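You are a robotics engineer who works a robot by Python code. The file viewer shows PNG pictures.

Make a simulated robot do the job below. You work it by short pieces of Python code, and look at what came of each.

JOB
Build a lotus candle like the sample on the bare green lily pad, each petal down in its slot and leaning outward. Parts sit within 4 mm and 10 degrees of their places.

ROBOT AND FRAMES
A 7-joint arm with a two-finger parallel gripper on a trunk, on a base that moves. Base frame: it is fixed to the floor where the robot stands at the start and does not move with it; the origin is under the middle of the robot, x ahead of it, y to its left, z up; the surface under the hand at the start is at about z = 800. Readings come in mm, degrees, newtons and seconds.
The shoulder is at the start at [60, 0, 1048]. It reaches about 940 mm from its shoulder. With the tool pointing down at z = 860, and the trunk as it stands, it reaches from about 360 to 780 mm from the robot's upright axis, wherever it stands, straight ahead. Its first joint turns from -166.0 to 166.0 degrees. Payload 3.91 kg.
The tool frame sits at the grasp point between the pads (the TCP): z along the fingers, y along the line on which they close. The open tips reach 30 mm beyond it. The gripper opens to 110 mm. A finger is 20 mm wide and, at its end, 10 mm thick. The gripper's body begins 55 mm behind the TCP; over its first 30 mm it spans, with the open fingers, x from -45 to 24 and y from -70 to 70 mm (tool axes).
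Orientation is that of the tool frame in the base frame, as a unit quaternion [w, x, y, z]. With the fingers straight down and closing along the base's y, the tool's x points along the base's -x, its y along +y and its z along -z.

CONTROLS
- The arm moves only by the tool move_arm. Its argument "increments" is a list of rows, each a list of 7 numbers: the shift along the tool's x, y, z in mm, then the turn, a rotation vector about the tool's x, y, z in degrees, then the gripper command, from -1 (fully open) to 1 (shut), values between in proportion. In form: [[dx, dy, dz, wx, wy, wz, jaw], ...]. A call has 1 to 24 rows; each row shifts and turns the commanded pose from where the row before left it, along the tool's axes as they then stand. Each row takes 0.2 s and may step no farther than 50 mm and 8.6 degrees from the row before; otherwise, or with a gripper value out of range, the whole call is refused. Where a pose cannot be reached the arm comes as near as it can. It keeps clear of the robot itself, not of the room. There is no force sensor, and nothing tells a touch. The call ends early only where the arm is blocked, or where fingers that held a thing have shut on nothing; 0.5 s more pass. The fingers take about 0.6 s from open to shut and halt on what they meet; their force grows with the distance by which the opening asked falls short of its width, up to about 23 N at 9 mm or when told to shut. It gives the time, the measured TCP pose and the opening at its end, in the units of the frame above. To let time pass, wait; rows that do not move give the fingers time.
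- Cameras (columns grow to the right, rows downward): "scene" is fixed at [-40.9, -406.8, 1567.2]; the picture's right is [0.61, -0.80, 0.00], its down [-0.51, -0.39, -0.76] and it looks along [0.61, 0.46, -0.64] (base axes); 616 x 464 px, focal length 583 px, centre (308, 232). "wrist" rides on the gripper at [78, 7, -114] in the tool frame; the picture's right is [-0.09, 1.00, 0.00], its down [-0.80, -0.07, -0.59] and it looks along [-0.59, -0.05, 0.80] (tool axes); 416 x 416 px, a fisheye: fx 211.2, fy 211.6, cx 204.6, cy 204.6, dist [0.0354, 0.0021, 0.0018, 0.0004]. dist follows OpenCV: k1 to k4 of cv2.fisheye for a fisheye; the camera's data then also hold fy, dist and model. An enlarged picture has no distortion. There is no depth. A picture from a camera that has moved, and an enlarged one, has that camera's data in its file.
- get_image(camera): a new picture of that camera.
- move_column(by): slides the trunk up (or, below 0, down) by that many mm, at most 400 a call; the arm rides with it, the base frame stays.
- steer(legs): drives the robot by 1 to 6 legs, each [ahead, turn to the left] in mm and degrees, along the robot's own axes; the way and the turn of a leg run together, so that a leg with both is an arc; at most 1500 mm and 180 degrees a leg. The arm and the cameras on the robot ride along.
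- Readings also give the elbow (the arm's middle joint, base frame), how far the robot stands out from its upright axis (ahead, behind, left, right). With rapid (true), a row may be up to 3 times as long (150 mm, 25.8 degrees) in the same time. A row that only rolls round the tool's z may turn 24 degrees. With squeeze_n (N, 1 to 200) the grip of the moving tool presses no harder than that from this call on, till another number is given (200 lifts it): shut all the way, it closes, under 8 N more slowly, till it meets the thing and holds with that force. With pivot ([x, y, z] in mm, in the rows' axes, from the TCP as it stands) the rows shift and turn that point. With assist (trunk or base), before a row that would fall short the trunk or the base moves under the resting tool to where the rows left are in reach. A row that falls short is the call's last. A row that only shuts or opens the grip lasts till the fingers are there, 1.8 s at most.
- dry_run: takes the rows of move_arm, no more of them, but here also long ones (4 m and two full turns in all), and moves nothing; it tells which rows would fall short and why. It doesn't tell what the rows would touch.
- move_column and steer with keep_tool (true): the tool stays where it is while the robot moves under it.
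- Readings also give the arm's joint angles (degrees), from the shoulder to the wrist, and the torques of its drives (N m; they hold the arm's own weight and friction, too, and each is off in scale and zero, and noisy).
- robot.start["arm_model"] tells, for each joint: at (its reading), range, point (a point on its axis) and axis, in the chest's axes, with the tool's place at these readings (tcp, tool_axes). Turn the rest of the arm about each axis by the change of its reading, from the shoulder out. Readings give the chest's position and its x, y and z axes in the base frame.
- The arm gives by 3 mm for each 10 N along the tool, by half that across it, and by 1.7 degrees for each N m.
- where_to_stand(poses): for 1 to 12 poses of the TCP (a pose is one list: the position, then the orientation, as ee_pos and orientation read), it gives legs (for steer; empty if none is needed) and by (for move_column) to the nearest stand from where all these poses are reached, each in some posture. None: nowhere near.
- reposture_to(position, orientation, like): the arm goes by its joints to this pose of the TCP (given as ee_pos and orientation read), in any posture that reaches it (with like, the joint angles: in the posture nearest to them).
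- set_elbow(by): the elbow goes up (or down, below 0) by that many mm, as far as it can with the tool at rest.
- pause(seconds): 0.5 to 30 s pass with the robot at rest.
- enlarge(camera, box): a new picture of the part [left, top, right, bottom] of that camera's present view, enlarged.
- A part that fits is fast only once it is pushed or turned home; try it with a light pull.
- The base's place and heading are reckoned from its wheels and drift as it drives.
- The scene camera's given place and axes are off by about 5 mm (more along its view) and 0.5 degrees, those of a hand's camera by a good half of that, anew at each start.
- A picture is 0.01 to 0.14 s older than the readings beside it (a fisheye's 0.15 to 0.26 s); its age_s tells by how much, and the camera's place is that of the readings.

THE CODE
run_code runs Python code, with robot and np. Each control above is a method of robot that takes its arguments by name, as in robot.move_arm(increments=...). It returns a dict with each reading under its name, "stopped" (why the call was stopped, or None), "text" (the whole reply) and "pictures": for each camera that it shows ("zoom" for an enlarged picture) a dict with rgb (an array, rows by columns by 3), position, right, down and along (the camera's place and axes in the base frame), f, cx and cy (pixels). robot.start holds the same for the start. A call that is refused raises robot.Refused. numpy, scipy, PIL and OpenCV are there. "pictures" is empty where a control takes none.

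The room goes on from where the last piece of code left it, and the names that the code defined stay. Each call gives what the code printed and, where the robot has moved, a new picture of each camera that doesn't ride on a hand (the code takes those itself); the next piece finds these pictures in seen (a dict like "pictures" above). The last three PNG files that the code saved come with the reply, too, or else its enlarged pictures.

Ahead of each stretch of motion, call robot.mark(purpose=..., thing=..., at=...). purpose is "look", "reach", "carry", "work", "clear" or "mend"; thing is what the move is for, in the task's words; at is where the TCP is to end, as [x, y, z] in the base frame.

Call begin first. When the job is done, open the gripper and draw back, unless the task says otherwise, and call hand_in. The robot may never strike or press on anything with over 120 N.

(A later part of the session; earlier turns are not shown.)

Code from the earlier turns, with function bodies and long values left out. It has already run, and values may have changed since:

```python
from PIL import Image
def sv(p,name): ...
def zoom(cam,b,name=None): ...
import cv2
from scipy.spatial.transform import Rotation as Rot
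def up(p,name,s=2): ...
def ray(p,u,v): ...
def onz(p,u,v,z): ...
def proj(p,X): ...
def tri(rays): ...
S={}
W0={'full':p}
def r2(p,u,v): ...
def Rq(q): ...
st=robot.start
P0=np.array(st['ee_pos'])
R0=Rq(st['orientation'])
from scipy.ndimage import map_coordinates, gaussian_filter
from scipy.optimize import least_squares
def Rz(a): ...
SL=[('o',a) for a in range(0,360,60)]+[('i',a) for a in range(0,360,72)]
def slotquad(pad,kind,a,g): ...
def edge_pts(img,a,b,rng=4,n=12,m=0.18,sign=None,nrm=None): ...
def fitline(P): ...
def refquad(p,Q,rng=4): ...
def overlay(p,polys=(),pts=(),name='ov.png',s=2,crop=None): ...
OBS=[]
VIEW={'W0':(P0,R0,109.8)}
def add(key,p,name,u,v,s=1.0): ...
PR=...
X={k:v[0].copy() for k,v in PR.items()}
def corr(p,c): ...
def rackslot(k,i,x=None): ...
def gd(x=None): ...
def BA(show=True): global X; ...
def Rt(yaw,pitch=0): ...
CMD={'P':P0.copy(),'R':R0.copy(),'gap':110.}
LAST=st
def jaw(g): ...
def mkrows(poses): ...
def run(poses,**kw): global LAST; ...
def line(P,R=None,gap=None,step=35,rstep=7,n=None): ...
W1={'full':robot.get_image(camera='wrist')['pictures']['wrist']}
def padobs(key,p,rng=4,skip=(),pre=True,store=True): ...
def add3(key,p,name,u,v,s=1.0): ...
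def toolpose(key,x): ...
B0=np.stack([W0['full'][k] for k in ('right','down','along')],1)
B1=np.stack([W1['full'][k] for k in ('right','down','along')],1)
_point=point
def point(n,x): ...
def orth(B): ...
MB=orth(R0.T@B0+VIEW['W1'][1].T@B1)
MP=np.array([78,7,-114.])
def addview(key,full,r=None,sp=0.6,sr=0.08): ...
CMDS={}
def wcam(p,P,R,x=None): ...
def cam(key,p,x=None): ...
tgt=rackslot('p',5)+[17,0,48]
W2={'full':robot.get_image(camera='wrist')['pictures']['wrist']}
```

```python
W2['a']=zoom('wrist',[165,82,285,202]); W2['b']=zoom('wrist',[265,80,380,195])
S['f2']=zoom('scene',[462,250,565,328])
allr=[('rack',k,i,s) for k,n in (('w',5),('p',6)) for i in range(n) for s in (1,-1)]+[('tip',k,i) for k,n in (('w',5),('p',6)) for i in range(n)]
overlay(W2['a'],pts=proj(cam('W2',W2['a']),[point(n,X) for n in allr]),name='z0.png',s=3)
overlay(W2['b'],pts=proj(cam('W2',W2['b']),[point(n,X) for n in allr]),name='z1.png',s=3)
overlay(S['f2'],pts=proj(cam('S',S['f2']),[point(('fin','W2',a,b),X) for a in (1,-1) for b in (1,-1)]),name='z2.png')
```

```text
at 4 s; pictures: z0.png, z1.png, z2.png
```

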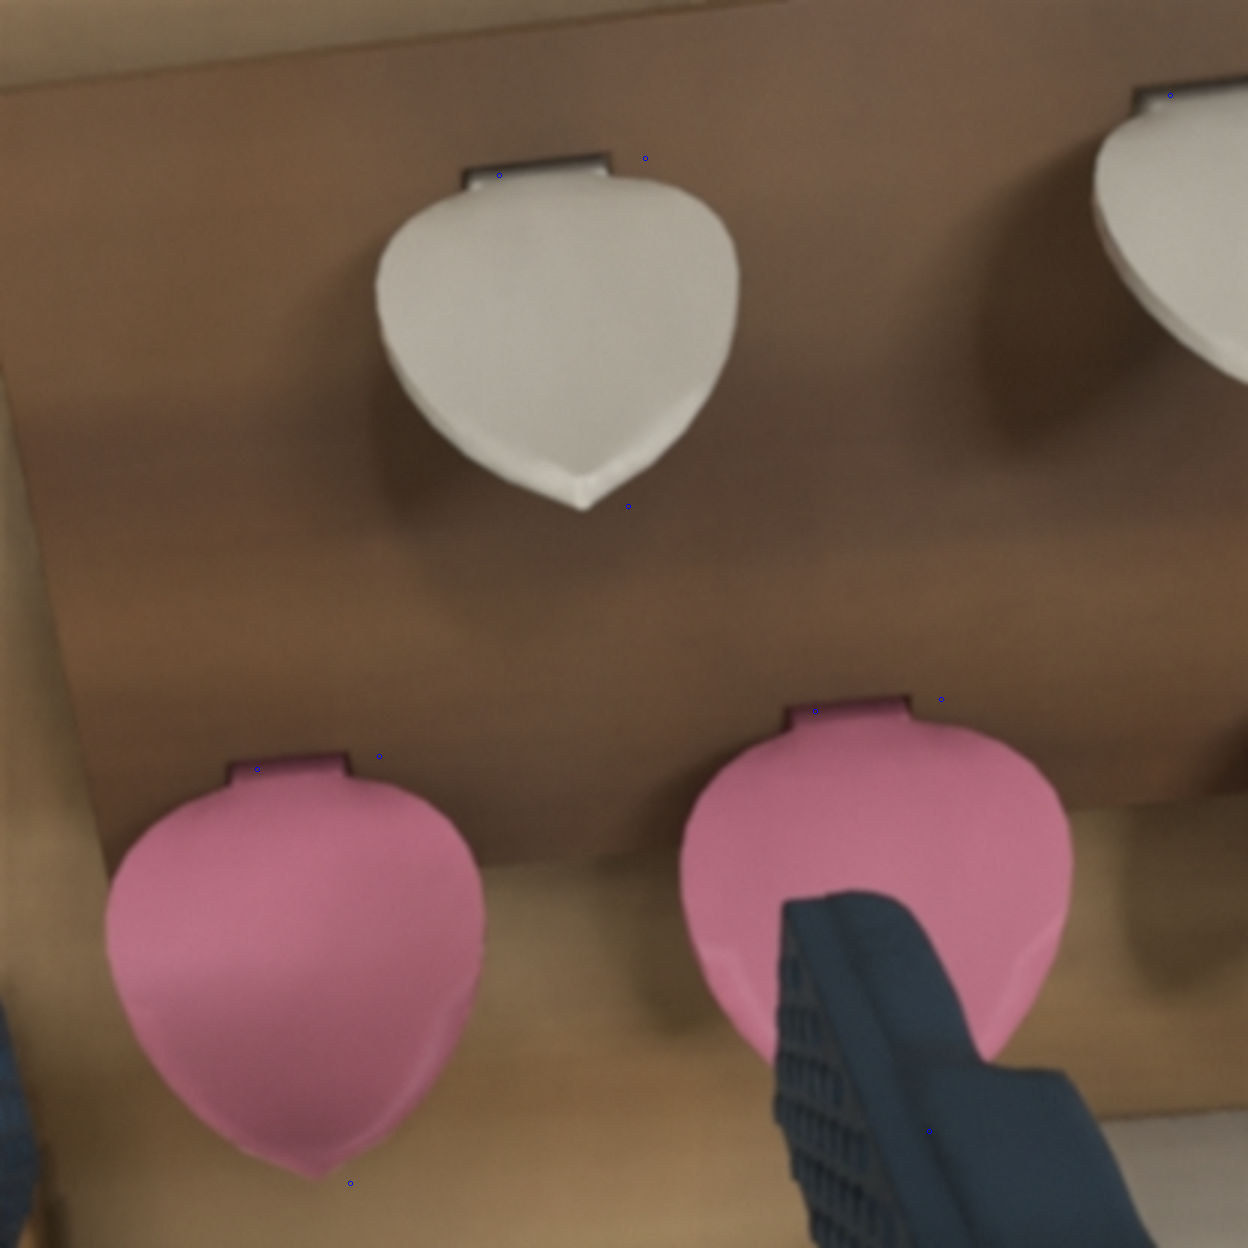

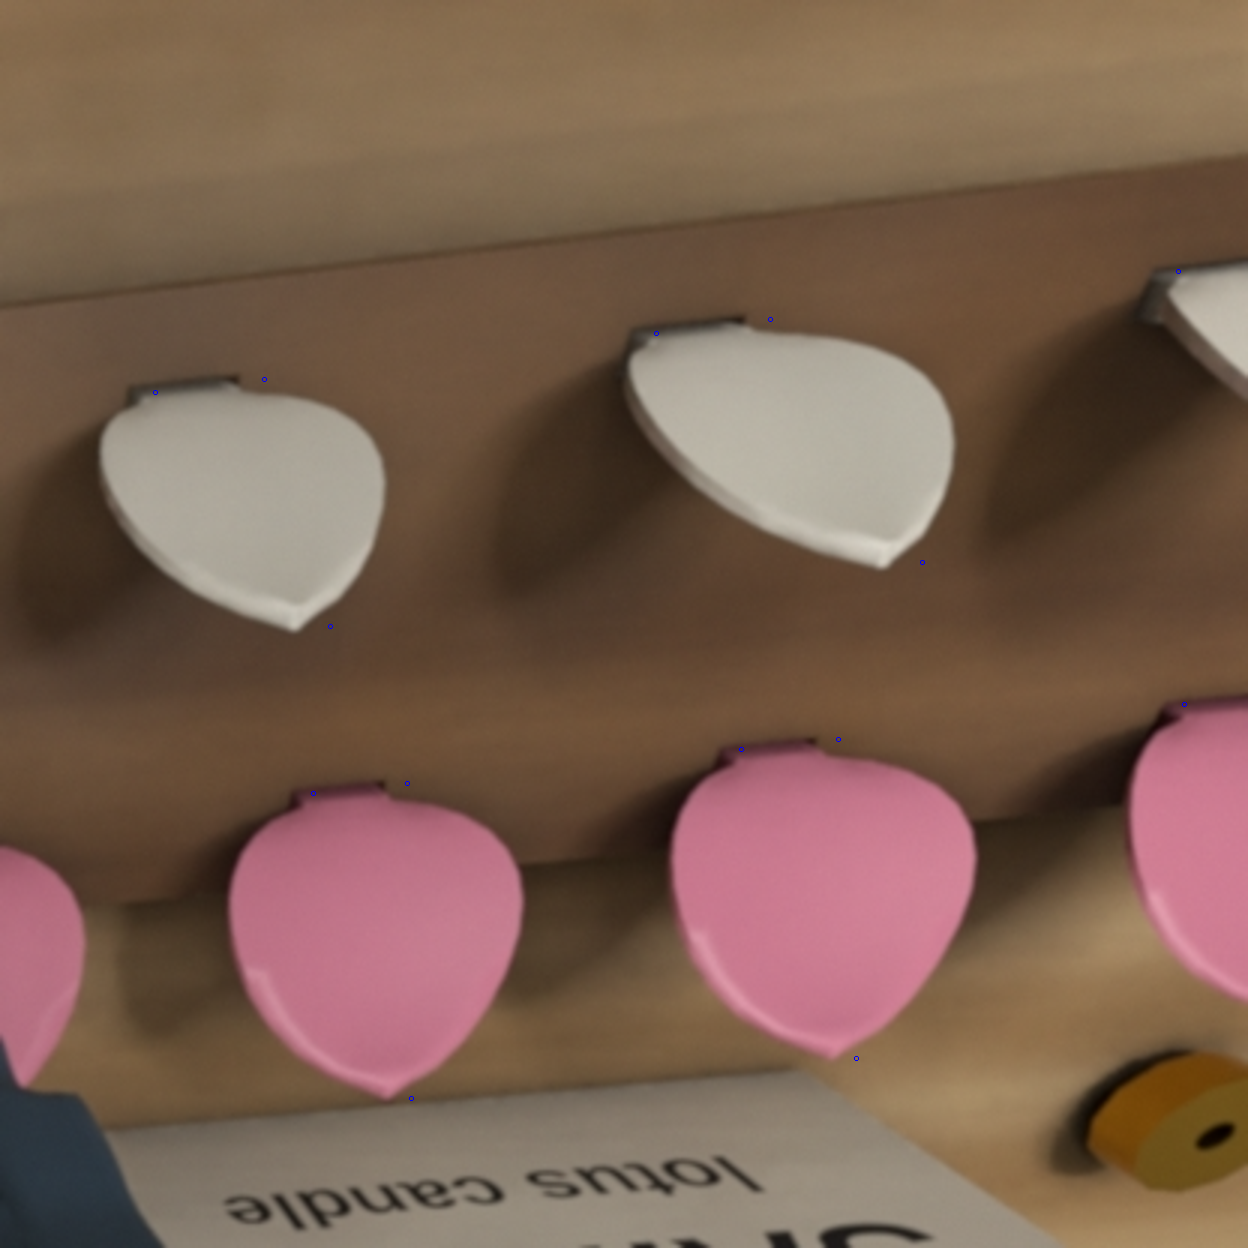

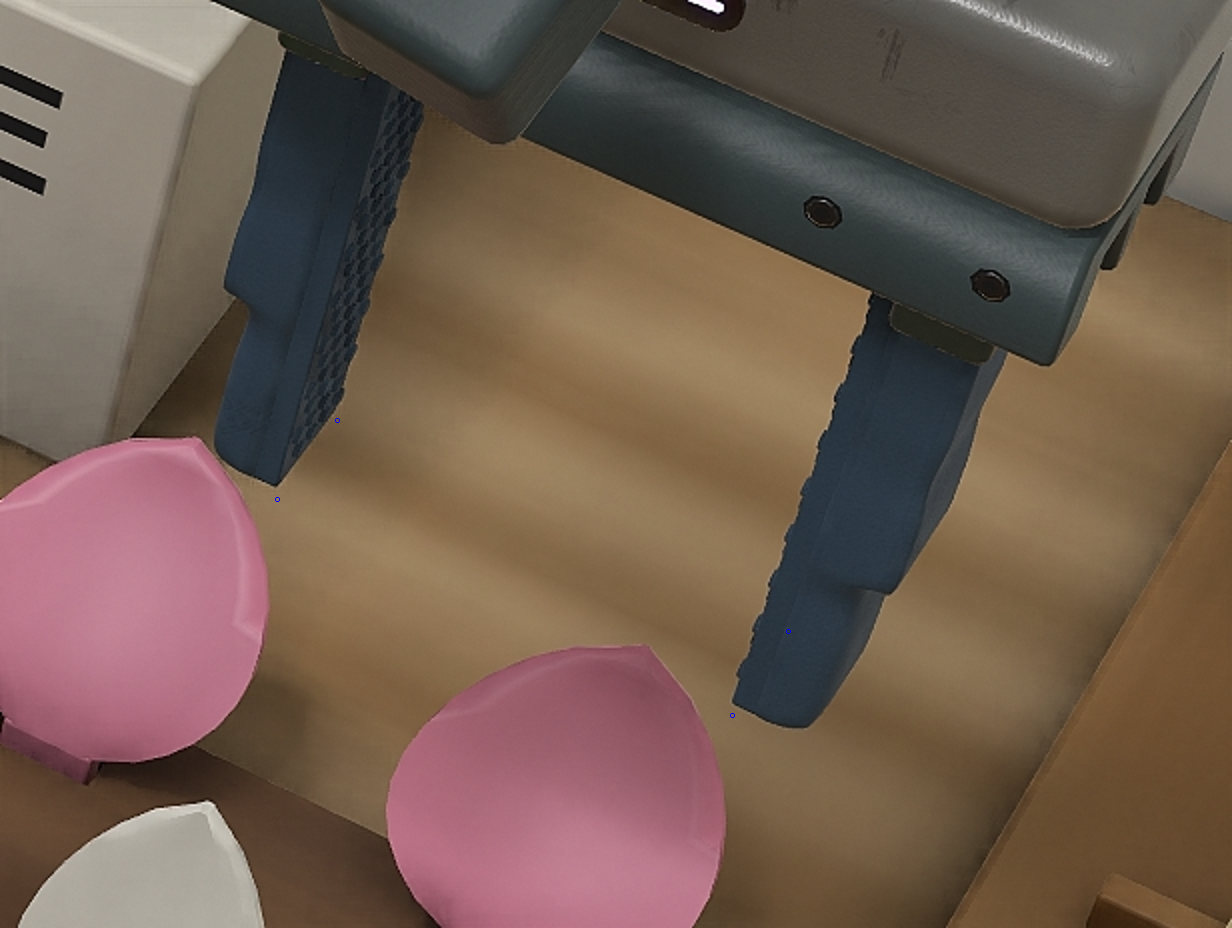

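```python
for n,u,v in [(('rack','w',4,-1),462,168),(('rack','w',4,1),611,151),(('rack','w',3,-1),1133,89),(('rack','p',5,-1),226,764),(('rack','p',5,1),349,751),(('rack','p',4,-1),784,706),(('rack','p',4,1),911,694),(('tip','w',4),583,511),(('tip','p',5),318,1181),(('fin','W2',1,1),782,901)]: add3('W2',W2['a'],n,u,v,2.0 if n[0]=='tip' else 1.0)
for n,u,v in [(('rack','w',3,-1),130,387),(('rack','w',3,1),240,374),(('rack','w',2,-1),631,328),(('rack','w',2,1),746,315),(('rack','p',3,-1),293,790),(('rack','p',3,1),386,780),(('rack','p',2,-1),722,746),(('rack','p',2,1),818,737),(('tip','w',3),296,631),(('tip','w',2),883,569),(('tip','p',3),388,1099),(('tip','p',2),832,1060)]: add3('W2',W2['b'],n,u,v,2.0 if n[0]=='tip' else 1.0)
for n,u,v in [(('fin','W2',1,1),277,487),(('fin','W2',1,-1),732,703)]: add('S',S['f2'],n,u,v)
for k in ('W0','W1','W2'): PR['v'+k]=(np.zeros(6),np.array([1.2]*3+[.12]*3))
PR['fin']=(np.array([10,29.,0.5]),np.array([1,3,.6]))
def BA(show=True,loss='linear'):
    global X
    ks=list(PR)
    for k in ks: X.setdefault(k,PR[k][0].copy())
    sz=np.cumsum([0]+[len(PR[k][0]) for k in ks])
    un=lambda v:{k:v[sz[i]:sz[i+1]] for i,k in enumerate(ks)}
    grp={}
    for o in OBS: grp.setdefault(id(o[1]),[]).append(o)
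    names=set(o[2] for o in OBS)
    def res(v,rep=False):
        x=un(v); out=[]; pt={n:point(n,x) for n in names}
        for L in grp.values():
            c=cam(L[0][0],L[0][1],x); e=proj(c,[pt[o[2]] for o in L])-np.array([o[3] for o in L])
            if rep: print(L[0][0],L[0][2][0],len(L),'rms %.2f'%np.sqrt((e**2).mean()),[(o[2],ee.round(1).tolist()) for o,ee in zip(L,e) if np.linalg.norm(ee)>2.5*o[4]][:6])
            out.append((e/np.array([o[4] for o in L])[:,None]).ravel())
        for k in ks: out.append((x[k]-PR[k][0])/PR[k][1])
        return np.concatenate(out)
    v=np.concatenate([X[k] for k in ks])
    for it in range(4):
        r0=res(v); J=np.stack([(res(v+1e-4*e)-r0)/1e-4 for e in np.eye(len(v))],1)
        dv=np.linalg.lstsq(J,-r0,rcond=None)[0]; v=v+dv
        if np.abs(dv).max()<0.02: break
    X=un(v); sd=un(np.sqrt(np.diag(np.linalg.inv(J.T@J))))
    if show:
        print('chi2',(res(v,True)**2).sum())
        for k in ks: print(k,X[k],'+-',sd[k])
        for k in CMDS: P,R,_=toolpose(k,X); print(k,'true-cmd',P-CMDS[k][0],np.degrees(Rot.from_matrix(R@CMDS[k][1].T).as_rotvec()))
BA()
```

```text
S slot 44 rms 0.26 []
W0 slot 44 rms 0.26 []
S rack 13 rms 0.75 []
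S rack 8 rms 0.87 []
S rack 10 rms 0.91 []
S fin 3 rms 0.49 []
S fin 1 rms 1.59 []
W0 fin 2 rms 1.10 []
W0 fin 2 rms 1.57 []
W0 free 1 rms 0.43 []
W0 tip 7 rms 0.75 []
W1 slot 44 rms 0.31 []
W1 rack 16 rms 1.06 []
S fin 3 rms 2.23 [(('fin', 'W1', 1, 1), [-3.2, -0.5]), (('fin', 'W1', -1, 1), [-3.3, 0.5]), (('fin', 'W1', 1, -1), [-2.1, 2.0])]
W2 rack 10 rms 1.56 []
W2 rack 12 rms 1.03 []
S fin 2 rms 3.14 [(('fin', 'W2', 1, 1), [-4.5, -0.8]), (('fin', 'W2', 1, -1), [-4.3, -0.1])]
chi2 374.5092866030331
sc [-0.84 -2.69  2.17  0.41 -0.1  -0.46] +- [1.62 1.99 3.02 0.06 0.09 0.07]
wc [-0.46 -0.9   4.43  0.35  0.53  0.35] +- [0.3  1.33 1.83 0.1  0.1  0.07]
pad [482.14 -65.66 826.34   0.55] +- [0.75 0.72 2.4  0.1 ]
g [46.83 26.89 14.96  5.83] +- [0.15 0.09 0.05 0.03]
rack [ 612.32 -104.21  818.35    0.6    67.73   59.73    0.03] +- [0.82 0.73 2.43 0.11 0.22 0.23 0.12]
tipw [19.61 47.15] +- [0.32 0.43]
tipp [35.32 35.8 ] +- [0.49 0.51]
fin [ 9.47 27.86  0.74] +- [0.07 2.23 0.14]
wick [638.01 418.53 837.93] +- [18.6  22.67 20.43]
vW1 [-0.33 -0.44  0.49  0.39  0.23 -0.14] +- [0.71 0.71 0.71 0.08 0.09 0.07]
vW0 [-0.54 -0.99 -0.61 -0.39 -0.36 -0.04] +- [0.82 0.86 0.75 0.08 0.09 0.07]
vW2 [0.8  1.31 0.02 0.3  0.18 0.07] +- [0.86 0.91 0.77 0.09 0.11 0.08]
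W0 true-cmd [ 0.33 -0.95 -0.64] [-0.39 -0.38 -0.04]
W1 true-cmd [-0.08 -2.96  0.94] [ 0.51  0.38 -0.13]
W2 true-cmd [-1.61  2.7   0.56] [ 0.39  0.28 -0.03]
at 4 s; pictures: none, as the robot has not moved
```

```python
import copy
PRs=copy.deepcopy(PR)
for k in ('W0','W1','W2'): PR['v'+k]=(np.zeros(6),np.array([4]*3+[1.]*3))
BA()
print('---- intrinsics free')
PR=copy.deepcopy(PRs)
PR['si']=(np.zeros(3),np.array([1.,.5,.5])); PR['wi']=(np.zeros(3),np.array([1.,1,1]))
def intr(q,c):
    q['cx']=q['cx']+q['f']*c[1]/100; q['cy']=q['cy']+q['f']*c[2]/100; q['f']=q['f']*(1+c[0]/100)
    if 'fy' in q: q['fy']=q['fy']*(1+c[0]/100)
    return q
def wcam(p,P,R,x=None):
    x=x or X; q=dict(p); q['position']=P+R@MP; q['right'],q['down'],q['along']=(R@MB).T
    return intr(corr(q,x['wc']),x['wi'])
def cam(key,p,x=None):
    x=x or X
    if key=='S': return intr(corr(p,x['sc']),x['si'])
    P,R,_=toolpose(key,x); return wcam(p,P,R,x)
BA()
```

```text
S slot 44 rms 0.26 []
W0 slot 44 rms 0.26 []
S rack 13 rms 0.96 []
S rack 8 rms 1.00 []
S rack 10 rms 0.77 []
S fin 3 rms 0.48 []
S fin 1 rms 0.81 []
W0 fin 2 rms 0.85 []
W0 fin 2 rms 1.02 []
W0 free 1 rms 0.03 []
W0 tip 7 rms 0.82 []
W1 slot 44 rms 0.33 []
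W1 rack 16 rms 1.17 [(('rack', 'p', 3, -1), [-1.0, 2.6])]
S fin 3 rms 1.80 [(('fin', 'W1', 1, -1), [-1.3, 2.6])]
W2 rack 10 rms 1.61 [(('tip', 'w', 4), [4.8, -3.0])]
W2 rack 12 rms 1.20 []
S fin 2 rms 2.23 [(('fin', 'W2', 1, 1), [-2.5, -1.3]), (('fin', 'W2', 1, -1), [-3.4, 0.4])]
chi2 294.4596366297674
sc [-2.23 -2.68  2.86  0.42  0.   -0.33] +- [3.41 2.64 4.54 0.06 0.22 0.19]
wc [ 0.51 -1.43  4.5   0.08  0.19  0.24] +- [0.53 1.44 1.88 0.25 0.18 0.07]
pad [481.46 -65.84 827.17   0.37] +- [2.22 2.16 3.16 0.28]
g [46.74 26.84 14.93  5.82] +- [0.22 0.13 0.07 0.04]
rack [ 611.21 -104.67  819.28    0.44   67.57   59.45   -0.01] +- [2.3  2.29 3.21 0.29 0.32 0.31 0.12]
tipw [20.14 46.5 ] +- [0.35 0.48]
tipp [35.59 35.37] +- [0.51 0.53]
fin [ 9.47 27.45  0.61] +- [0.08 2.26 0.18]
wick [616.33 390.14 862.76] +- [17.47 21.16 19.01]
vW1 [-0.93 -1.35  0.79  0.9   0.52 -0.2 ] +- [2.21 2.18 2.19 0.18 0.26 0.29]
vW0 [-0.5  -1.15 -0.83 -0.13 -0.1  -0.12] +- [2.44 2.26 2.2  0.17 0.26 0.29]
vW2 [ 1.11  0.54 -1.06  0.97  1.3   0.13] +- [2.4  2.51 2.25 0.18 0.34 0.3 ]
W0 true-cmd [ 0.38 -1.11 -0.86] [-0.13 -0.13 -0.13]
W1 true-cmd [-0.67 -3.87  1.23] [ 1.02  0.67 -0.19]
W2 true-cmd [-1.3   1.94 -0.52] [1.07 1.4  0.03]
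---- intrinsics free
S slot 44 rms 0.26 []
W0 slot 44 rms 0.27 []
S rack 13 rms 0.81 []
S rack 8 rms 1.13 []
S rack 10 rms 1.05 []
S fin 3 rms 0.47 []
S fin 1 rms 1.39 []
W0 fin 2 rms 0.93 []
W0 fin 2 rms 1.20 []
W0 free 1 rms 0.29 []
W0 tip 7 rms 0.74 []
W1 slot 44 rms 0.30 []
W1 rack 16 rms 0.89 []
S fin 3 rms 1.87 [(('fin', 'W1', 1, 1), [-2.6, -0.3]), (('fin', 'W1', -1, 1), [-2.7, 0.8])]
W2 rack 10 rms 1.25 []
W2 rack 12 rms 0.96 []
S fin 2 rms 2.38 [(('fin', 'W2', 1, 1), [-3.0, -0.8]), (('fin', 'W2', 1, -1), [-3.6, -0.5])]
chi2 328.0858336907847
sc [-0.56 -2.02 19.57 -0.63 -0.04 -0.47] +- [1.62 2.07 5.04 0.22 0.19 0.08]
wc [-0.45 -0.5   5.19  0.56  0.47  0.32] +- [0.34 1.34 1.89 0.15 0.11 0.07]
pad [481.53 -65.72 826.96   0.57] +- [0.77 0.73 2.43 0.1 ]
g [47.14 27.07 15.06  5.87] +- [0.15 0.09 0.06 0.03]
rack [ 612.61 -104.44  818.96    0.58   68.21   60.2     0.08] +- [0.85 0.74 2.46 0.11 0.23 0.25 0.12]
tipw [19.78 47.39] +- [0.33 0.44]
tipp [35.4 36.2] +- [0.5  0.52]
fin [ 9.5  26.65  0.76] +- [0.07 2.24 0.14]
wick [629.22 411.08 848.94] +- [19.16 23.51 21.15]
vW1 [-0.48 -0.13  0.55  0.33  0.26 -0.12] +- [0.72 0.71 0.71 0.09 0.09 0.07]
vW0 [-0.74 -0.41 -0.76 -0.29 -0.26  0.  ] +- [0.83 0.88 0.76 0.08 0.09 0.07]
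vW2 [1.   0.34 0.3  0.25 0.09 0.04] +- [0.87 0.94 0.79 0.09 0.11 0.09]
si [-2.21  0.18  1.99] +- [0.49 0.29 0.34]
wi [-1.04 -0.1  -0.58] +- [0.27 0.14 0.22]
W0 true-cmd [ 0.14 -0.37 -0.79] [-0.3  -0.29 -0.  ]
W1 true-cmd [-0.22 -2.66  1.  ] [ 0.45  0.4  -0.11]
W2 true-cmd [-1.41  1.73  0.84] [ 0.34  0.19 -0.07]
at 4 s; pictures: none, as the robot has not moved
```

```python
for nm,b in (('pad',[278,300,398,390]),('rackR',[425,280,528,358]),('rackM',[370,250,473,328])):
    q=zoom('scene',b); a=S[nm]['rgb'].astype(np.float32).mean(2); c=q['rgb'].astype(np.float32).mean(2)
    print(nm,cv2.phaseCorrelate(a,c),q['position'],q['cx'],q['cy'],S[nm]['cx'],S[nm]['cy'])
    Image.fromarray(np.clip(128+2*(c-a),0,255).astype(np.uint8)).save(f'd_{nm}.png')
# same point in different zooms
print(ray(S['rackR'],528/2,428/2)[1]*1000, ray(S['f2'],88/2,784/2)[1]*1000)
print(ray(S['rackL'],255/2,701/2)[1]*1000, ray(S['f1'],375/2,796/2)[1]*1000)
```

```text
pad ((0.49049074638548973, -0.01852518652739832), 0.9442222695414225) [ -40.9 -406.8 1567.2] 154.0 -348.1 154.0 -348.1
rackR ((0.5286313011016546, -0.04201189523681137), 0.9162561050923665) [ -40.9 -406.8 1567.2] -694.4 -285.5 -694.4 -285.5
rackM ((0.4987338005809079, -0.005257602456481436), 0.9880461350440979) [ -40.9 -406.8 1567.2] -367.2 -107.1 -367.2 -107.1
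[ 670.54  178.01 -720.2 ] [ 670.61  178.03 -720.13]
[ 596.22  392.64 -700.25] [ 596.32  392.54 -700.23]
at 4 s; pictures: d_pad.png, d_rackR.png, d_rackM.png
```

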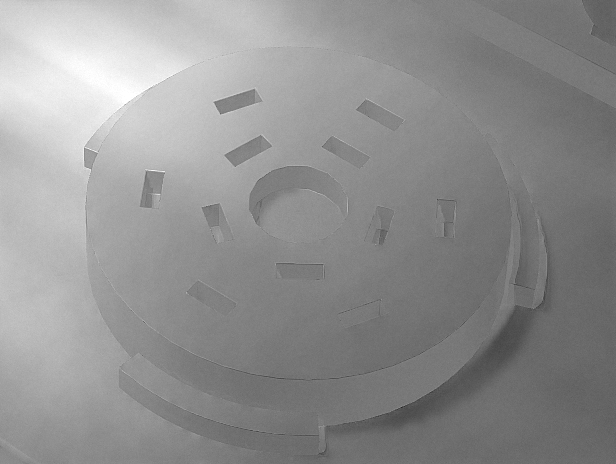

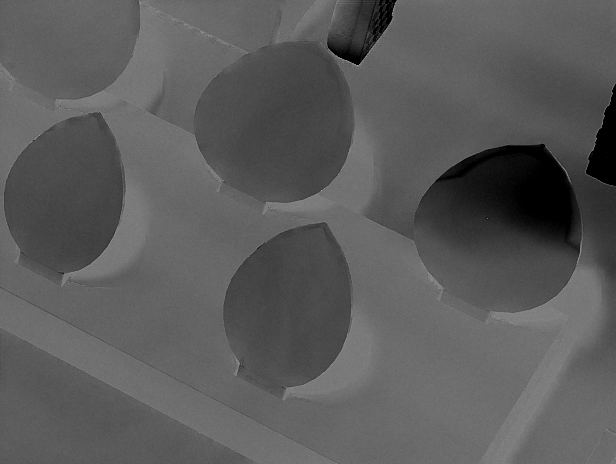

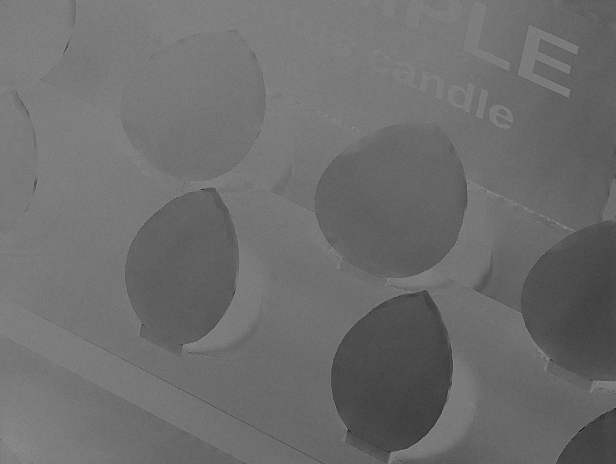

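```python
OBS=[(o[0],o[1],o[2],o[3],6.0 if o[2][0]=='tip' else o[4]) for o in OBS]
PR['si']=(np.zeros(3),np.ones(3)*.01); PR['wi']=(np.zeros(3),np.ones(3)*.01)
PR['fo']=(np.zeros(4),np.array([1,1,1,1.]))
def point(n,x):
    if n[0]=='fin':
        P,R,gp=toolpose(n[1],x); fo=x['fo']*(n[1]=='W0')
        return P+R@(np.array([n[2]*x['fin'][0],n[3]*(gp/2+x['fin'][2]+fo[3]),x['fin'][1]])+fo[:3])
    if n[0]=='tool': P,R,gp=toolpose(n[1],x); return P+R@x[n[2]]
    return _point(n,x)
BA()
print('-----')
PR['wi']=(np.zeros(3),np.ones(3)*1)
BA()
```

```text
S slot 44 rms 0.26 []
W0 slot 44 rms 0.27 []
S rack 13 rms 0.74 []
S rack 8 rms 0.87 []
S rack 10 rms 0.87 []
S fin 3 rms 0.50 []
S fin 1 rms 1.27 []
W0 fin 2 rms 0.62 []
W0 fin 2 rms 0.73 []
W0 free 1 rms 0.34 []
W0 tip 7 rms 0.79 []
W1 slot 44 rms 0.31 []
W1 rack 16 rms 1.23 [(('fin', 'W1', 1, 1), [-2.4, 1.4]), (('fin', 'W1', -1, 1), [-1.6, 2.5])]
S fin 3 rms 2.03 [(('fin', 'W1', 1, 1), [-2.8, -0.0]), (('fin', 'W1', -1, 1), [-2.9, 0.8]), (('fin', 'W1', 1, -1), [-1.6, 2.3])]
W2 rack 10 rms 1.64 []
W2 rack 12 rms 1.08 []
S fin 2 rms 2.56 [(('fin', 'W2', 1, 1), [-3.7, -0.7]), (('fin', 'W2', 1, -1), [-3.4, 0.1])]
chi2 328.8118461250333
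sc [-0.93 -2.63 -1.13  0.42 -0.14 -0.48] +- [1.66 2.   3.57 0.06 0.1  0.07]
wc [-0.41 -1.04  3.64  0.35  0.58  0.34] +- [0.31 1.34 1.88 0.1  0.1  0.07]
pad [481.56 -65.44 825.92   0.59] +- [0.79 0.72 2.43 0.1 ]
g [46.99 26.98 15.01  5.85] +- [0.18 0.1  0.06 0.03]
rack [ 612.3  -103.98  817.83    0.64   67.95   59.94    0.01] +- [0.84 0.74 2.45 0.11 0.26 0.26 0.12]
tipw [19.68 47.32] +- [0.89 1.16]
tipp [35.41 35.97] +- [1.38 1.43]
fin [ 9.52 28.13  0.89] +- [0.08 2.23 0.15]
wick [640.99 424.64 834.  ] +- [19.51 23.72 21.42]
vW1 [-0.48 -0.11  0.49  0.27  0.22 -0.13] +- [0.72 0.71 0.71 0.09 0.09 0.07]
vW0 [-0.94 -0.85 -0.43 -0.35 -0.34 -0.03] +- [0.85 0.92 0.76 0.08 0.09 0.07]
vW2 [ 1.38  0.86 -0.19  0.25  0.19  0.04] +- [0.9  0.98 0.78 0.09 0.11 0.09]
si [-0.  0.  0.] +- [0.01 0.01 0.01]
wi [-0. -0.  0.] +- [0.01 0.01 0.01]
fo [ 0.49  0.55 -0.38  0.07] +- [0.29 0.13 0.46 0.2 ]
W0 true-cmd [-0.07 -0.81 -0.46] [-0.36 -0.37 -0.04]
W1 true-cmd [-0.22 -2.63  0.93] [ 0.4   0.36 -0.13]
W2 true-cmd [-1.03  2.26  0.35] [ 0.34  0.29 -0.06]
-----
S slot 44 rms 0.26 []
W0 slot 44 rms 0.26 []
S rack 13 rms 0.79 []
S rack 8 rms 0.93 []
S rack 10 rms 0.92 []
S fin 3 rms 0.65 []
S fin 1 rms 1.34 []
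W0 fin 2 rms 0.52 []
W0 fin 2 rms 0.79 []
W0 free 1 rms 0.53 []
W0 tip 7 rms 0.85 []
W1 slot 44 rms 0.31 []
W1 rack 16 rms 1.14 [(('fin', 'W1', 1, 1), [-2.2, 1.3]), (('fin', 'W1', -1, 1), [-1.4, 2.4])]
S fin 3 rms 1.86 [(('fin', 'W1', 1, 1), [-2.5, 0.0]), (('fin', 'W1', -1, 1), [-2.7, 1.0])]
W2 rack 10 rms 1.60 []
W2 rack 12 rms 1.05 []
S fin 2 rms 2.54 [(('fin', 'W2', 1, 1), [-3.6, -0.8]), (('fin', 'W2', 1, -1), [-3.5, -0.0])]
chi2 319.2861951805494
sc [-0.89 -2.44 -2.59  0.45 -0.15 -0.46] +- [1.68 2.01 3.61 0.06 0.1  0.07]
wc [-0.33 -1.    4.71  0.49  0.49  0.33] +- [0.35 1.34 1.94 0.15 0.11 0.07]
pad [481.22 -65.43 826.44   0.57] +- [0.8  0.73 2.44 0.1 ]
g [47.05 27.01 15.03  5.86] +- [0.18 0.1  0.06 0.03]
rack [ 612.11 -104.    818.31    0.59   68.04   60.02    0.08] +- [0.86 0.75 2.47 0.11 0.26 0.26 0.13]
tipw [19.85 47.19] +- [0.89 1.16]
tipp [35.48 35.94] +- [1.38 1.42]
fin [ 9.51 27.89  0.89] +- [0.08 2.23 0.15]
wick [637.35 420.91 838.63] +- [20.61 25.16 22.63]
vW1 [-0.43 -0.02  0.55  0.27  0.23 -0.13] +- [0.72 0.71 0.71 0.09 0.09 0.07]
vW0 [-0.78 -0.69 -0.74 -0.32 -0.34 -0.01] +- [0.85 0.93 0.77 0.09 0.09 0.07]
vW2 [1.19 0.62 0.05 0.28 0.18 0.03] +- [0.91 0.99 0.79 0.09 0.11 0.09]
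si [-0.  0.  0.] +- [0.01 0.01 0.01]
wi [-0.69 -0.12 -0.3 ] +- [0.26 0.14 0.22]
fo [ 0.73  0.58 -0.86 -0.08] +- [0.3  0.13 0.5  0.2 ]
W0 true-cmd [ 0.1  -0.65 -0.77] [-0.33 -0.37 -0.01]
W1 true-cmd [-0.18 -2.54  1.  ] [ 0.39  0.38 -0.12]
W2 true-cmd [-1.22  2.02  0.59] [ 0.38  0.28 -0.07]
at 4 s; pictures: none, as the robot has not moved
```

```python
def warp_to(src,dst):
    H,W=dst['rgb'].shape[:2]; u,v=np.meshgrid(np.arange(W)+.5,np.arange(H)+.5)
    q=dict(src); q.update(position=np.zeros(3),right=np.array([1.,0,0]),down=np.array([0,1.,0]),along=np.array([0,0,1.]))
    d=np.stack([(u-dst['cx'])/dst['f'],(v-dst['cy'])/dst['f'],np.ones_like(u)],-1).reshape(-1,3)
    uv=proj(q,d).reshape(H,W,2)-.5
    m=(uv[...,0]>2)&(uv[...,1]>2)&(uv[...,0]<src['rgb'].shape[1]-3)&(uv[...,1]<src['rgb'].shape[0]-3)
    return cv2.remap(src['rgb'],uv[...,0].astype(np.float32),uv[...,1].astype(np.float32),cv2.INTER_CUBIC),m
def cmpz(src,dst):
    w,m=warp_to(src,dst); M=np.eye(2,3,dtype=np.float32)
    cc,M=cv2.findTransformECC(dst['rgb'].mean(2).astype(np.float32),w.mean(2).astype(np.float32),M,cv2.MOTION_AFFINE,(3,100,1e-7),cv2.erode(m.astype(np.uint8),np.ones((9,9))),9)
    yy,xx=np.nonzero(m); c=np.array([xx.mean(),yy.mean(),1]); print('cc %.3f'%cc,'shift',M@c-c[:2],'lin%',(M[:,:2]-np.eye(2)).ravel()*100,'f',dst['f'])
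cmpz(W2['a'],W2['b']); cmpz(W2['full'],W2['a']); cmpz(W2['full'],W2['b']); cmpz(W1['full'],W1['pad']); cmpz(W1['full'],W1['rack']); cmpz(W0['full'],W0['pad']); cmpz(W0['full'],W0['rack'])
cmpz(S['rackL'],S['rackM']); cmpz(S['rackM'],S['rackR']); cmpz(S['full'],S['pad']); cmpz(S['full'],S['rackR']); cmpz(S['full'],S['candle'])
for o in OBS:
    if o[2][0] in('rack','fin'): print(o[0],o[2],(proj(cam(o[0],o[1]),point(o[2],X))[0]-o[3]))
```

```text
cc 0.999 shift [ 0.01 -0.07] lin% [ 0.24  0.08 -0.53 -0.1 ] f 449.7
cc 0.988 shift [-0.74 -0.22] lin% [0.07 0.06 0.02 0.  ] f 625.2
cc 0.987 shift [-0.32 -0.29] lin% [0.31 0.14 0.21 0.04] f 449.7
cc 0.963 shift [-0.6   0.82] lin% [ 0.1   0.05 -0.08 -0.44] f 619.1
cc 0.987 shift [-0.69 -0.52] lin% [ 0.41  0.07  0.19 -0.1 ] f 750.9
cc 0.982 shift [-0.09 -0.  ] lin% [ 0.01  0.07  0.06 -0.  ] f 741.3
cc 0.979 shift [ 0.07 -0.01] lin% [-0.28  0.98  0.09  0.36] f 823.5
cc 1.000 shift [-0.04 -0.06] lin% [-0.03  0.02 -0.02  0.02] f 3466.1
cc 1.000 shift [-0.04  0.04] lin% [ 0.05  0.03 -0.05  0.04] f 3466.1
cc 0.967 shift [ 0.07 -0.49] lin% [ 0.03  0.38 -0.06  0.  ] f 2991.0
cc 0.988 shift [-0.    0.29] lin% [ 0.02  0.18  0.1  -0.11] f 3466.1
cc 0.975 shift [-0.18 -0.55] lin% [-0.04 -0.12  0.12 -0.26] f 3466.1
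S ('rack', 'w', 0, 1) [-0.74 -0.67]
S ('rack', 'w', 0, -1) [0.11 0.61]
S ('rack', 'w', 1, 1) [-0.43 -0.2 ]
S ('rack', 'w', 1, -1) [-0.7   0.32]
S ('rack', 'p', 0, 1) [-0.92 -0.49]
S ('rack', 'p', 1, 1) [-0.19 -0.09]
S ('rack', 'p', 2, 1) [-0.79 -0.19]
S ('rack', 'p', 2, -1) [-0.1   0.49]
S ('rack', 'w', 2, 1) [-0.14 -0.85]
S ('rack', 'w', 2, -1) [0.21 0.01]
S ('rack', 'w', 3, 1) [0.12 0.22]
S ('rack', 'p', 3, 1) [ 0.01 -0.76]
S ('rack', 'p', 3, -1) [ 0.27 -0.31]
S ('rack', 'w', 3, -1) [0.63 0.15]
S ('rack', 'w', 4, 1) [1.14 0.82]
S ('rack', 'w', 4, -1) [1.   1.28]
S ('rack', 'p', 4, 1) [0.42 0.61]
S ('rack', 'p', 4, -1) [0.52 0.45]
S ('rack', 'p', 5, 1) [1.33 0.4 ]
S ('rack', 'p', 5, -1) [1.03 0.76]
S ('fin', 'W0', 1, 1) [0.8  0.86]
S ('fin', 'W0', -1, 1) [ 0.74 -0.52]
S ('fin', 'W0', 1, -1) [ 1.04 -1.58]
W0 ('fin', 'W0', 1, -1) [0.23 0.67]
W0 ('fin', 'W0', -1, -1) [-0.17 -0.75]
W0 ('fin', 'W0', 1, 1) [ 0.44 -0.9 ]
W0 ('fin', 'W0', -1, 1) [ 0.33 -1.18]
W0 ('rack', 'w', 0, 0) [-0.34  0.14]
W0 ('rack', 'w', 1, 0) [0.09 0.3 ]
W0 ('rack', 'p', 0, 0) [-0.31 -0.21]
W0 ('rack', 'p', 1, 0) [ 0.45 -0.49]
W0 ('rack', 'p', 2, 0) [ 0.67 -0.91]
W1 ('rack', 'w', 2, -1) [-0.88  1.57]
W1 ('rack', 'w', 2, 1) [-0.42  0.55]
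W1 ('rack', 'w', 1, -1) [-0.34  0.63]
W1 ('rack', 'w', 1, 1) [-0.87  0.21]
W1 ('rack', 'p', 3, -1) [-0.3   1.75]
W1 ('rack', 'p', 3, 1) [-0.1  1.3]
W1 ('rack', 'p', 2, -1) [0.08 0.73]
W1 ('rack', 'p', 2, 1) [-0.17  0.56]
W1 ('rack', 'p', 1, -1) [-0.69 -0.19]
W1 ('rack', 'p', 1, 1) [-0.71 -0.41]
W1 ('fin', 'W1', 1, -1) [-1.17  1.84]
W1 ('fin', 'W1', -1, -1) [-1.53  1.33]
W1 ('fin', 'W1', 1, 1) [-2.21  1.27]
W1 ('fin', 'W1', -1, 1) [-1.43  2.35]
S ('fin', 'W1', 1, 1) [-2.54  0.02]
S ('fin', 'W1', -1, 1) [-2.69  1.02]
S ('fin', 'W1', 1, -1) [-1.52  1.95]
W2 ('rack', 'w', 4, -1) [ 2.06 -0.38]
W2 ('rack', 'w', 4, 1) [ 1.09 -0.45]
W2 ('rack', 'w', 3, -1) [ 1.78 -0.38]
W2 ('rack', 'p', 5, -1) [ 1.56 -0.14]
W2 ('rack', 'p', 5, 1) [ 1.22 -0.02]
W2 ('rack', 'p', 4, -1) [ 1.68 -0.11]
W2 ('rack', 'p', 4, 1) [ 1.15 -0.44]
W2 ('fin', 'W2', 1, 1) [-2.16  0.77]
W2 ('rack', 'w', 3, -1) [ 0.63 -0.02]
W2 ('rack', 'w', 3, 1) [0.17 0.04]
W2 ('rack', 'w', 2, -1) [-0.26  0.06]
W2 ('rack', 'w', 2, 1) [-1.15 -0.02]
W2 ('rack', 'p', 3, -1) [ 0.2  -0.51]
W2 ('rack', 'p', 3, 1) [ 0.13 -0.38]
W2 ('rack', 'p', 2, -1) [-1.2  -0.52]
W2 ('rack', 'p', 2, 1) [-1.38 -0.82]
S ('fin', 'W2', 1, 1) [-3.6  -0.76]
S ('fin', 'W2', 1, -1) [-3.5  -0.05]
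at 4 s; pictures: none, as the robot has not moved
```

```python
r=robot.pause(seconds=0.5); print(r['text'])
a2=zoom('wrist',[165,82,285,202]); cmpz(W2['a'],a2); print(a2['position'],W2['a']['position'],W2['full']['position'],a2['age_s'])
Image.fromarray(np.clip(128+2*(a2['rgb'].astype(float)-W2['a']['rgb']),0,255).astype(np.uint8)).save('z0.png')
f2=zoom('scene',[462,250,565,328])
Image.fromarray(np.clip(128+2*(f2['rgb'].astype(float)-S['f2']['rgb']),0,255).astype(np.uint8)).save('z1.png')
print(W1['full']['position'],W1['pad']['position'],W1['full']['along'],W1['pad']['along'])
```

```text
clock: 4.1
ee_pos: [664.7, -262.3, 929.3]
orientation: [-0.001, 0.001, 1.0, 0.0]
finger_gap: 62.1
joint angles: [22.0, 53.0, -3.0, 61.7, 2.6, 65.4, -24.8]
joint torques: [-0.47, -25.72, -0.57, -7.04, -0.06, 0.01, 0.01]
elbow: [362.9, -124.6, 1247.1]
trunk travel left (down, up): [-493.0, 117.0]
robot x, y, heading: [0.2, 0.9, -0.0]
stands out: [719.0, 250.0, 258.0, 319.0]
chest position: [-0.1, -0.8, 1048.8]
chest axes: [[1.0, 0.0, -0.0001], [0.0, 1.0, 0.0001], [0.0001, -0.0001, 1.0]]
cc 0.985 shift [-7.38  3.76] lin% [ 0.04  2.78 -0.48 -1.98] f 625.2
[ 586.8 -255.4 1043.2] [ 586.6 -255.7 1043.7] [ 586.6 -255.7 1043.7] 0.203
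[ 452.1  -55.5 1104.2] [ 452.1  -55.5 1104.2] [ 0.59 -0.05 -0.81] [ 0.59 -0.05 -0.81]
at 4 s; pictures: scene, z0.png, z1.png
```

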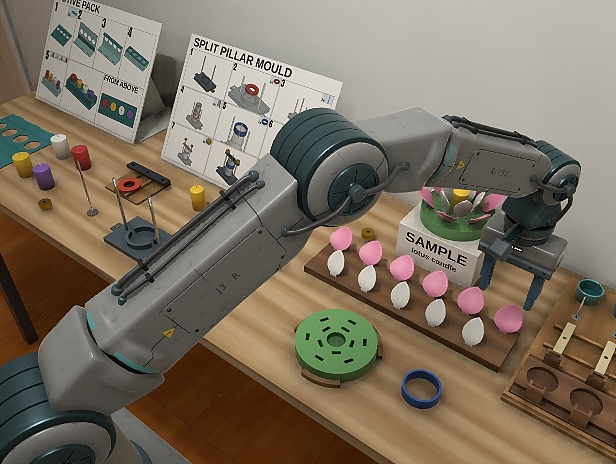

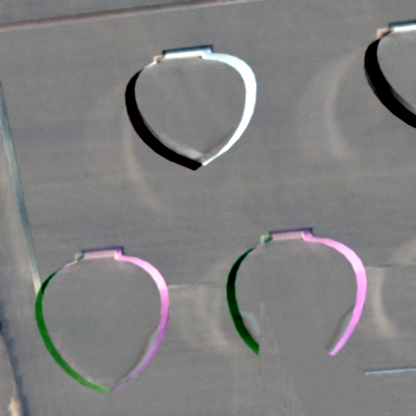

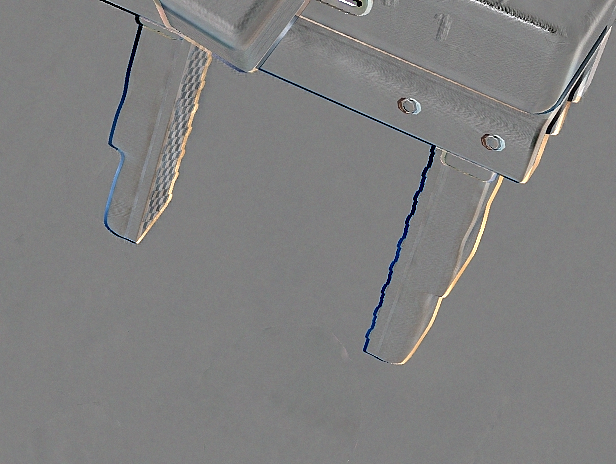

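```python
W3={'full':robot.get_image(camera='wrist')['pictures']['wrist'],'a':a2,'b':zoom('wrist',[265,80,380,195])}
addview('W3',W3['full'],r,sp=0.7,sr=0.08)
def track(p0,p1,uv,h=10,s=16):
    a=p0['rgb'].astype(np.float32); b=p1['rgb'].astype(np.float32)
    T=cv2.getRectSubPix(a,(2*h+1,2*h+1),(float(uv[0]-.5),float(uv[1]-.5))); I=cv2.getRectSubPix(b,(2*(h+s)+1,)*2,(float(uv[0]-.5),float(uv[1]-.5)))
    m=cv2.matchTemplate(I,T,cv2.TM_CCOEFF_NORMED); y,x=np.unravel_index(m[1:-1,1:-1].argmax(),(m.shape[0]-2,m.shape[1]-2)); x+=1;y+=1
    pk=lambda l,c,r:(l-r)/(2*(l-2*c+r))
    return uv+np.array([x+pk(*m[y,x-1:x+2])-s,y+pk(*m[y-1:y+2,x])-s]),m[y,x]
new=[]
for o in OBS:
    if o[0]=='W2' and o[2][0]!='fin':
        q=W3['a'] if o[1] is W2['a'] else W3['b']; uv,c=track(o[1],q,o[3]); new.append(('W3',q,o[2],uv,o[4]))
    if o[0]=='S' and o[2][:2]==('fin','W2'):
        uv,c=track(o[1],f2,o[3]); print(uv-o[3],c); new.append(('S',f2,('fin','W3')+o[2][2:],uv,1.0))
OBS=[o for o in OBS if not(o[0]=='S' and o[2][0]=='fin' and o[2][1]!='W0') and o[0]!='W2']+new
del PR['vW2'],CMDS['W2']
PR['vW1']=(np.zeros(6),np.array([2.5]*3+[.6]*3)); PR['vW0']=(np.zeros(6),np.array([.7]*3+[.08]*3))
PR['wi']=(np.zeros(3),np.ones(3)*.01); PR['fo']=(np.zeros(4),np.ones(4)*.3)
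BA()
```

```text
W3 ee [664.7, -262.3, 929.3] fromcam [ 664.64 -262.55  929.1 ] cmd [ 666.85 -263.97  929.08]
[-2.98 -0.03] 0.99289936
[-3.19 -0.78] 0.9861456
S slot 44 rms 0.24 []
W0 slot 44 rms 0.26 []
S rack 13 rms 0.58 []
S rack 8 rms 0.56 []
S rack 10 rms 0.33 []
S fin 3 rms 0.51 []
S fin 1 rms 0.33 []
W0 fin 2 rms 0.61 []
W0 fin 2 rms 0.34 []
W0 free 1 rms 0.18 []
W0 tip 7 rms 0.64 []
W1 slot 44 rms 0.23 []
W1 rack 16 rms 0.42 []
W3 rack 9 rms 0.40 []
W3 rack 12 rms 0.55 []
S fin 2 rms 0.25 []
chi2 128.53902580210513
sc [-0.87 -3.91 -0.72  0.37 -0.1  -0.32] +- [1.5  1.96 2.51 0.06 0.09 0.06]
wc [ 0.5  -1.61  4.56  0.02  0.15  0.23] +- [0.3  1.33 1.85 0.1  0.09 0.07]
pad [482.03 -65.37 825.85   0.44] +- [0.6  0.54 2.33 0.09]
g [46.92 26.94 14.98  5.84] +- [0.11 0.07 0.04 0.03]
rack [ 612.51 -104.23  817.69    0.47   67.84   59.89   -0.05] +- [0.63 0.54 2.35 0.09 0.16 0.19 0.12]
tipw [19.32 47.66] +- [0.87 1.14]
tipp [35.15 36.09] +- [1.36 1.41]
fin [ 9.53 27.87  0.72] +- [0.08 2.23 0.14]
wick [619.51 395.92 859.18] +- [16.93 20.45 18.62]
vW1 [-1.67  2.56  0.4  -0.16  0.16 -0.14] +- [0.61 0.76 0.55 0.21 0.13 0.07]
vW0 [-0.4  -0.34 -0.38  0.02  0.01 -0.04] +- [0.61 0.64 0.55 0.07 0.07 0.06]
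si [ 0.  0. -0.] +- [0.01 0.01 0.01]
wi [-0. -0. -0.] +- [0.01 0.01 0.01]
fo [-0.13 -0.01 -0.07  0.03] +- [0.18 0.13 0.25 0.14]
vW3 [ 0.5   0.1   0.29  0.   -0.01 -0.01] +- [0.61 0.65 0.55 0.07 0.08 0.07]
W0 true-cmd [ 0.48 -0.3  -0.41] [ 0.01 -0.02 -0.05]
W1 true-cmd [-1.41  0.04  0.84] [-0.04  0.3  -0.13]
W3 true-cmd [-1.68  1.64  0.41] [-0.01  0.06 -0.1 ]
at 4 s; pictures: 044_zoom.png
```

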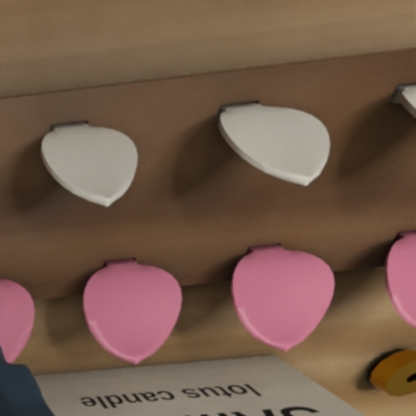

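```python
PR['fin']=(np.array([10,30.,0.5]),np.array([1,.2,.6])); PR['g']=(np.array([47,27,15,6.]),np.array([.03,.03,1,1])); PR['rack']=(np.array([612,-104,816,0.5,68,60,0]),np.array([50,50,50,5,.03,.03,.03]))
BA(False); print({k:X[k] for k in ('sc','wc','pad','rack','tipw','tipp','wick','vW3')})
def maskof(p,k):
    a=p['rgb'].astype(float); R,Gc,B=a[...,0],a[...,1],a[...,2]
    if k=='p': return (R>Gc*1.25)&(B>Gc*1.0)&(R>70)
    return (B>0.78*R)&(Gc>0.9*R)&(Gc<1.08*R)&(R>110)
def contour(p,c,k,i):
    m=maskof(p,k).astype(np.uint8); m=cv2.morphologyEx(m,cv2.MORPH_OPEN,np.ones((3,3)))
    t=X['tip'+k]; uv=proj(c,rackslot(k,i)+[t[0]/2,0,t[1]/2])[0]
    n,lab=cv2.connectedComponents(m); l=lab[int(uv[1]),int(uv[0])]
    cs,_=cv2.findContours((lab==l).astype(np.uint8),cv2.RETR_EXTERNAL,cv2.CHAIN_APPROX_NONE)
    C=max(cs,key=len)[:,0,:]+.5
    tab=proj(c,[rackslot(k,i)+[0,y,2] for y in np.linspace(-6,6,7)]); sc=c['f']/((rackslot(k,i)-c['position'])@c['along'])
    return C[np.linalg.norm(C[:,None]-tab[None],axis=2).min(1)>6*sc][::4],sc
ss=np.linspace(0,1,200)
def rim(v,s=ss):
    x=v[0]+v[1]*s+v[2]*s*(1-s); h=v[3]+v[4]*s+v[5]*s*(1-s)
    w=6*(1-s)+s*(1-s)*(v[6]+v[7]*(s-.5)+v[8]*(s-.5)**2)
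    return x,w,h
RIM={}
for k,L in (('p',[('S',S['rackR'],5),('S',S['rackR'],4),('S',S['rackL'],1),('W3',W3['a'],5),('W3',W3['b'],3),('W3',W3['b'],2),('W1',W1['rack'],2)]),('w',[('S',S['rackR'],4),('S',S['rackL'],0),('S',S['rackL'],1),('W3',W3['a'],4),('W3',W3['b'],3),('W3',W3['b'],2),('W1',W1['rack'],2)])):
    D=[(cam(key,p),i,*contour(p,cam(key,p),k,i)) for key,p,i in L]
    def res(v):
        x,w,h=rim(v); P=np.vstack([np.stack([x,w,h],1),np.stack([x,-w,h],1)[::-1]])@Rz(X['rack'][3]).T; out=[]
        for c,i,C,sc in D:
            U=proj(c,P+rackslot(k,i)); T=np.gradient(U,axis=0); N=np.stack([T[:,1],-T[:,0]],1); N/=np.linalg.norm(N,axis=1)[:,None]+1e-9
            N*=np.sign(((U-U.mean(0))*N).sum(1))[:,None]
            j=np.linalg.norm(C[:,None]-U[None],axis=2).argmin(1)
            t=X['tip'+k]; nn=np.array([-t[1],0,t[0]]); nn=nn/np.linalg.norm(nn)*1.5
            dU=proj(c,P+rackslot(k,i)+nn)-U
            out.append((((C-U[j])*N[j]).sum(1)+.5-np.abs((dU[j]*N[j]).sum(1)))/sc)
        return np.concatenate(out+[[v[2]*.02,v[5]*.02]])
    t=X['tip'+k]; s=least_squares(res,[0,t[0],0,3,t[1]-3,0,60,0,0],loss='soft_l1',f_scale=.3,diff_step=None)
    RIM[k]=s.x; print(k,s.x,'rms',np.sqrt((s.fun**2).mean()))
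    print(np.array(rim(s.x,np.linspace(0,1,11))))
    x,w,h=rim(s.x); j=w.argmax(); print('widest',x[j],w[j],h[j])
c=cam('S',S['pad'])
# depths: centre hole and slot
a=onz(c,600/2,332/2,X['pad'][2]); print('hole r',np.linalg.norm(a[:2]-X['pad'][:2]),[(d,(proj(c,a-[0,0,d])*2).round()) for d in (8,10,12)])
a=slotquad(X['pad'],'o',300,gd())[2]; print([(d,(proj(c,a-[0,0,d])*2).round()) for d in (0,10,12,14)])
overlay(S['pad'],s=8,crop=(355,190,470,255),name='z0.png')
c=cam('S',S['full']); print('box',[onz(c,u,v,800) for u,v in ((395,255),(470,290))])
```

```text
{'sc': array([-0.83, -2.39, -1.06,  0.37, -0.11, -0.31]), 'wc': array([ 0.48, -2.83,  5.98,  0.02,  0.15,  0.23]), 'pad': array([481.94, -65.26, 823.44,   0.44]), 'rack': array([ 612.66, -104.19,  815.26,    0.46,   67.99,   60.  ,   -0.  ]), 'tipw': array([19.34, 47.78]), 'tipp': array([35.26, 36.12]), 'wick': array([619.89, 397.25, 856.64]), 'vW3': array([ 0.7 , -0.2 ,  0.19, -0.01, -0.02, -0.01])}
p [ -1.49  37.69 -21.31   3.39  31.81   3.85  75.66   9.46 139.95] rms 0.37644514918741867
[[-1.49  0.36  2.64  5.34  8.47 12.03 16.01 20.42 25.25 30.51 36.2 ]
 [ 6.   13.88 18.47 20.87 21.87 21.91 21.12 19.26 15.77  9.76  0.  ]
 [ 3.39  6.92 10.37 13.74 17.04 20.26 23.4  26.46 29.45 32.36 35.2 ]]
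widest 10.457406350166886 21.995348642493404 18.889809050588248
w [  0.49  18.21 -17.88   3.41  44.67  -9.06  53.59  25.83  93.81] rms 0.40611745553968553
[[ 0.49  0.7   1.27  2.2   3.48  5.13  7.13  9.48 12.2  15.27 18.7 ]
 [ 6.   10.64 13.49 15.16 16.07 16.4  16.11 14.93 12.36  7.7   0.  ]
 [ 3.41  7.06 10.89 14.9  19.1  23.47 28.03 32.77 37.69 42.79 48.07]]
widest 5.264359799371847 16.399051457723818 23.810503028229594
hole r 15.772877357905017 [(8, array([[598., 364.]])), (10, array([[598., 372.]])), (12, array([[597., 381.]]))]
[(0, array([[912., 402.]])), (10, array([[908., 443.]])), (12, array([[907., 451.]])), (14, array([[906., 459.]]))]
box [array([743.66, -22.72, 800.  ]), array([ 745.08, -182.45,  800.  ])]
at 4 s; pictures: z0.png
```

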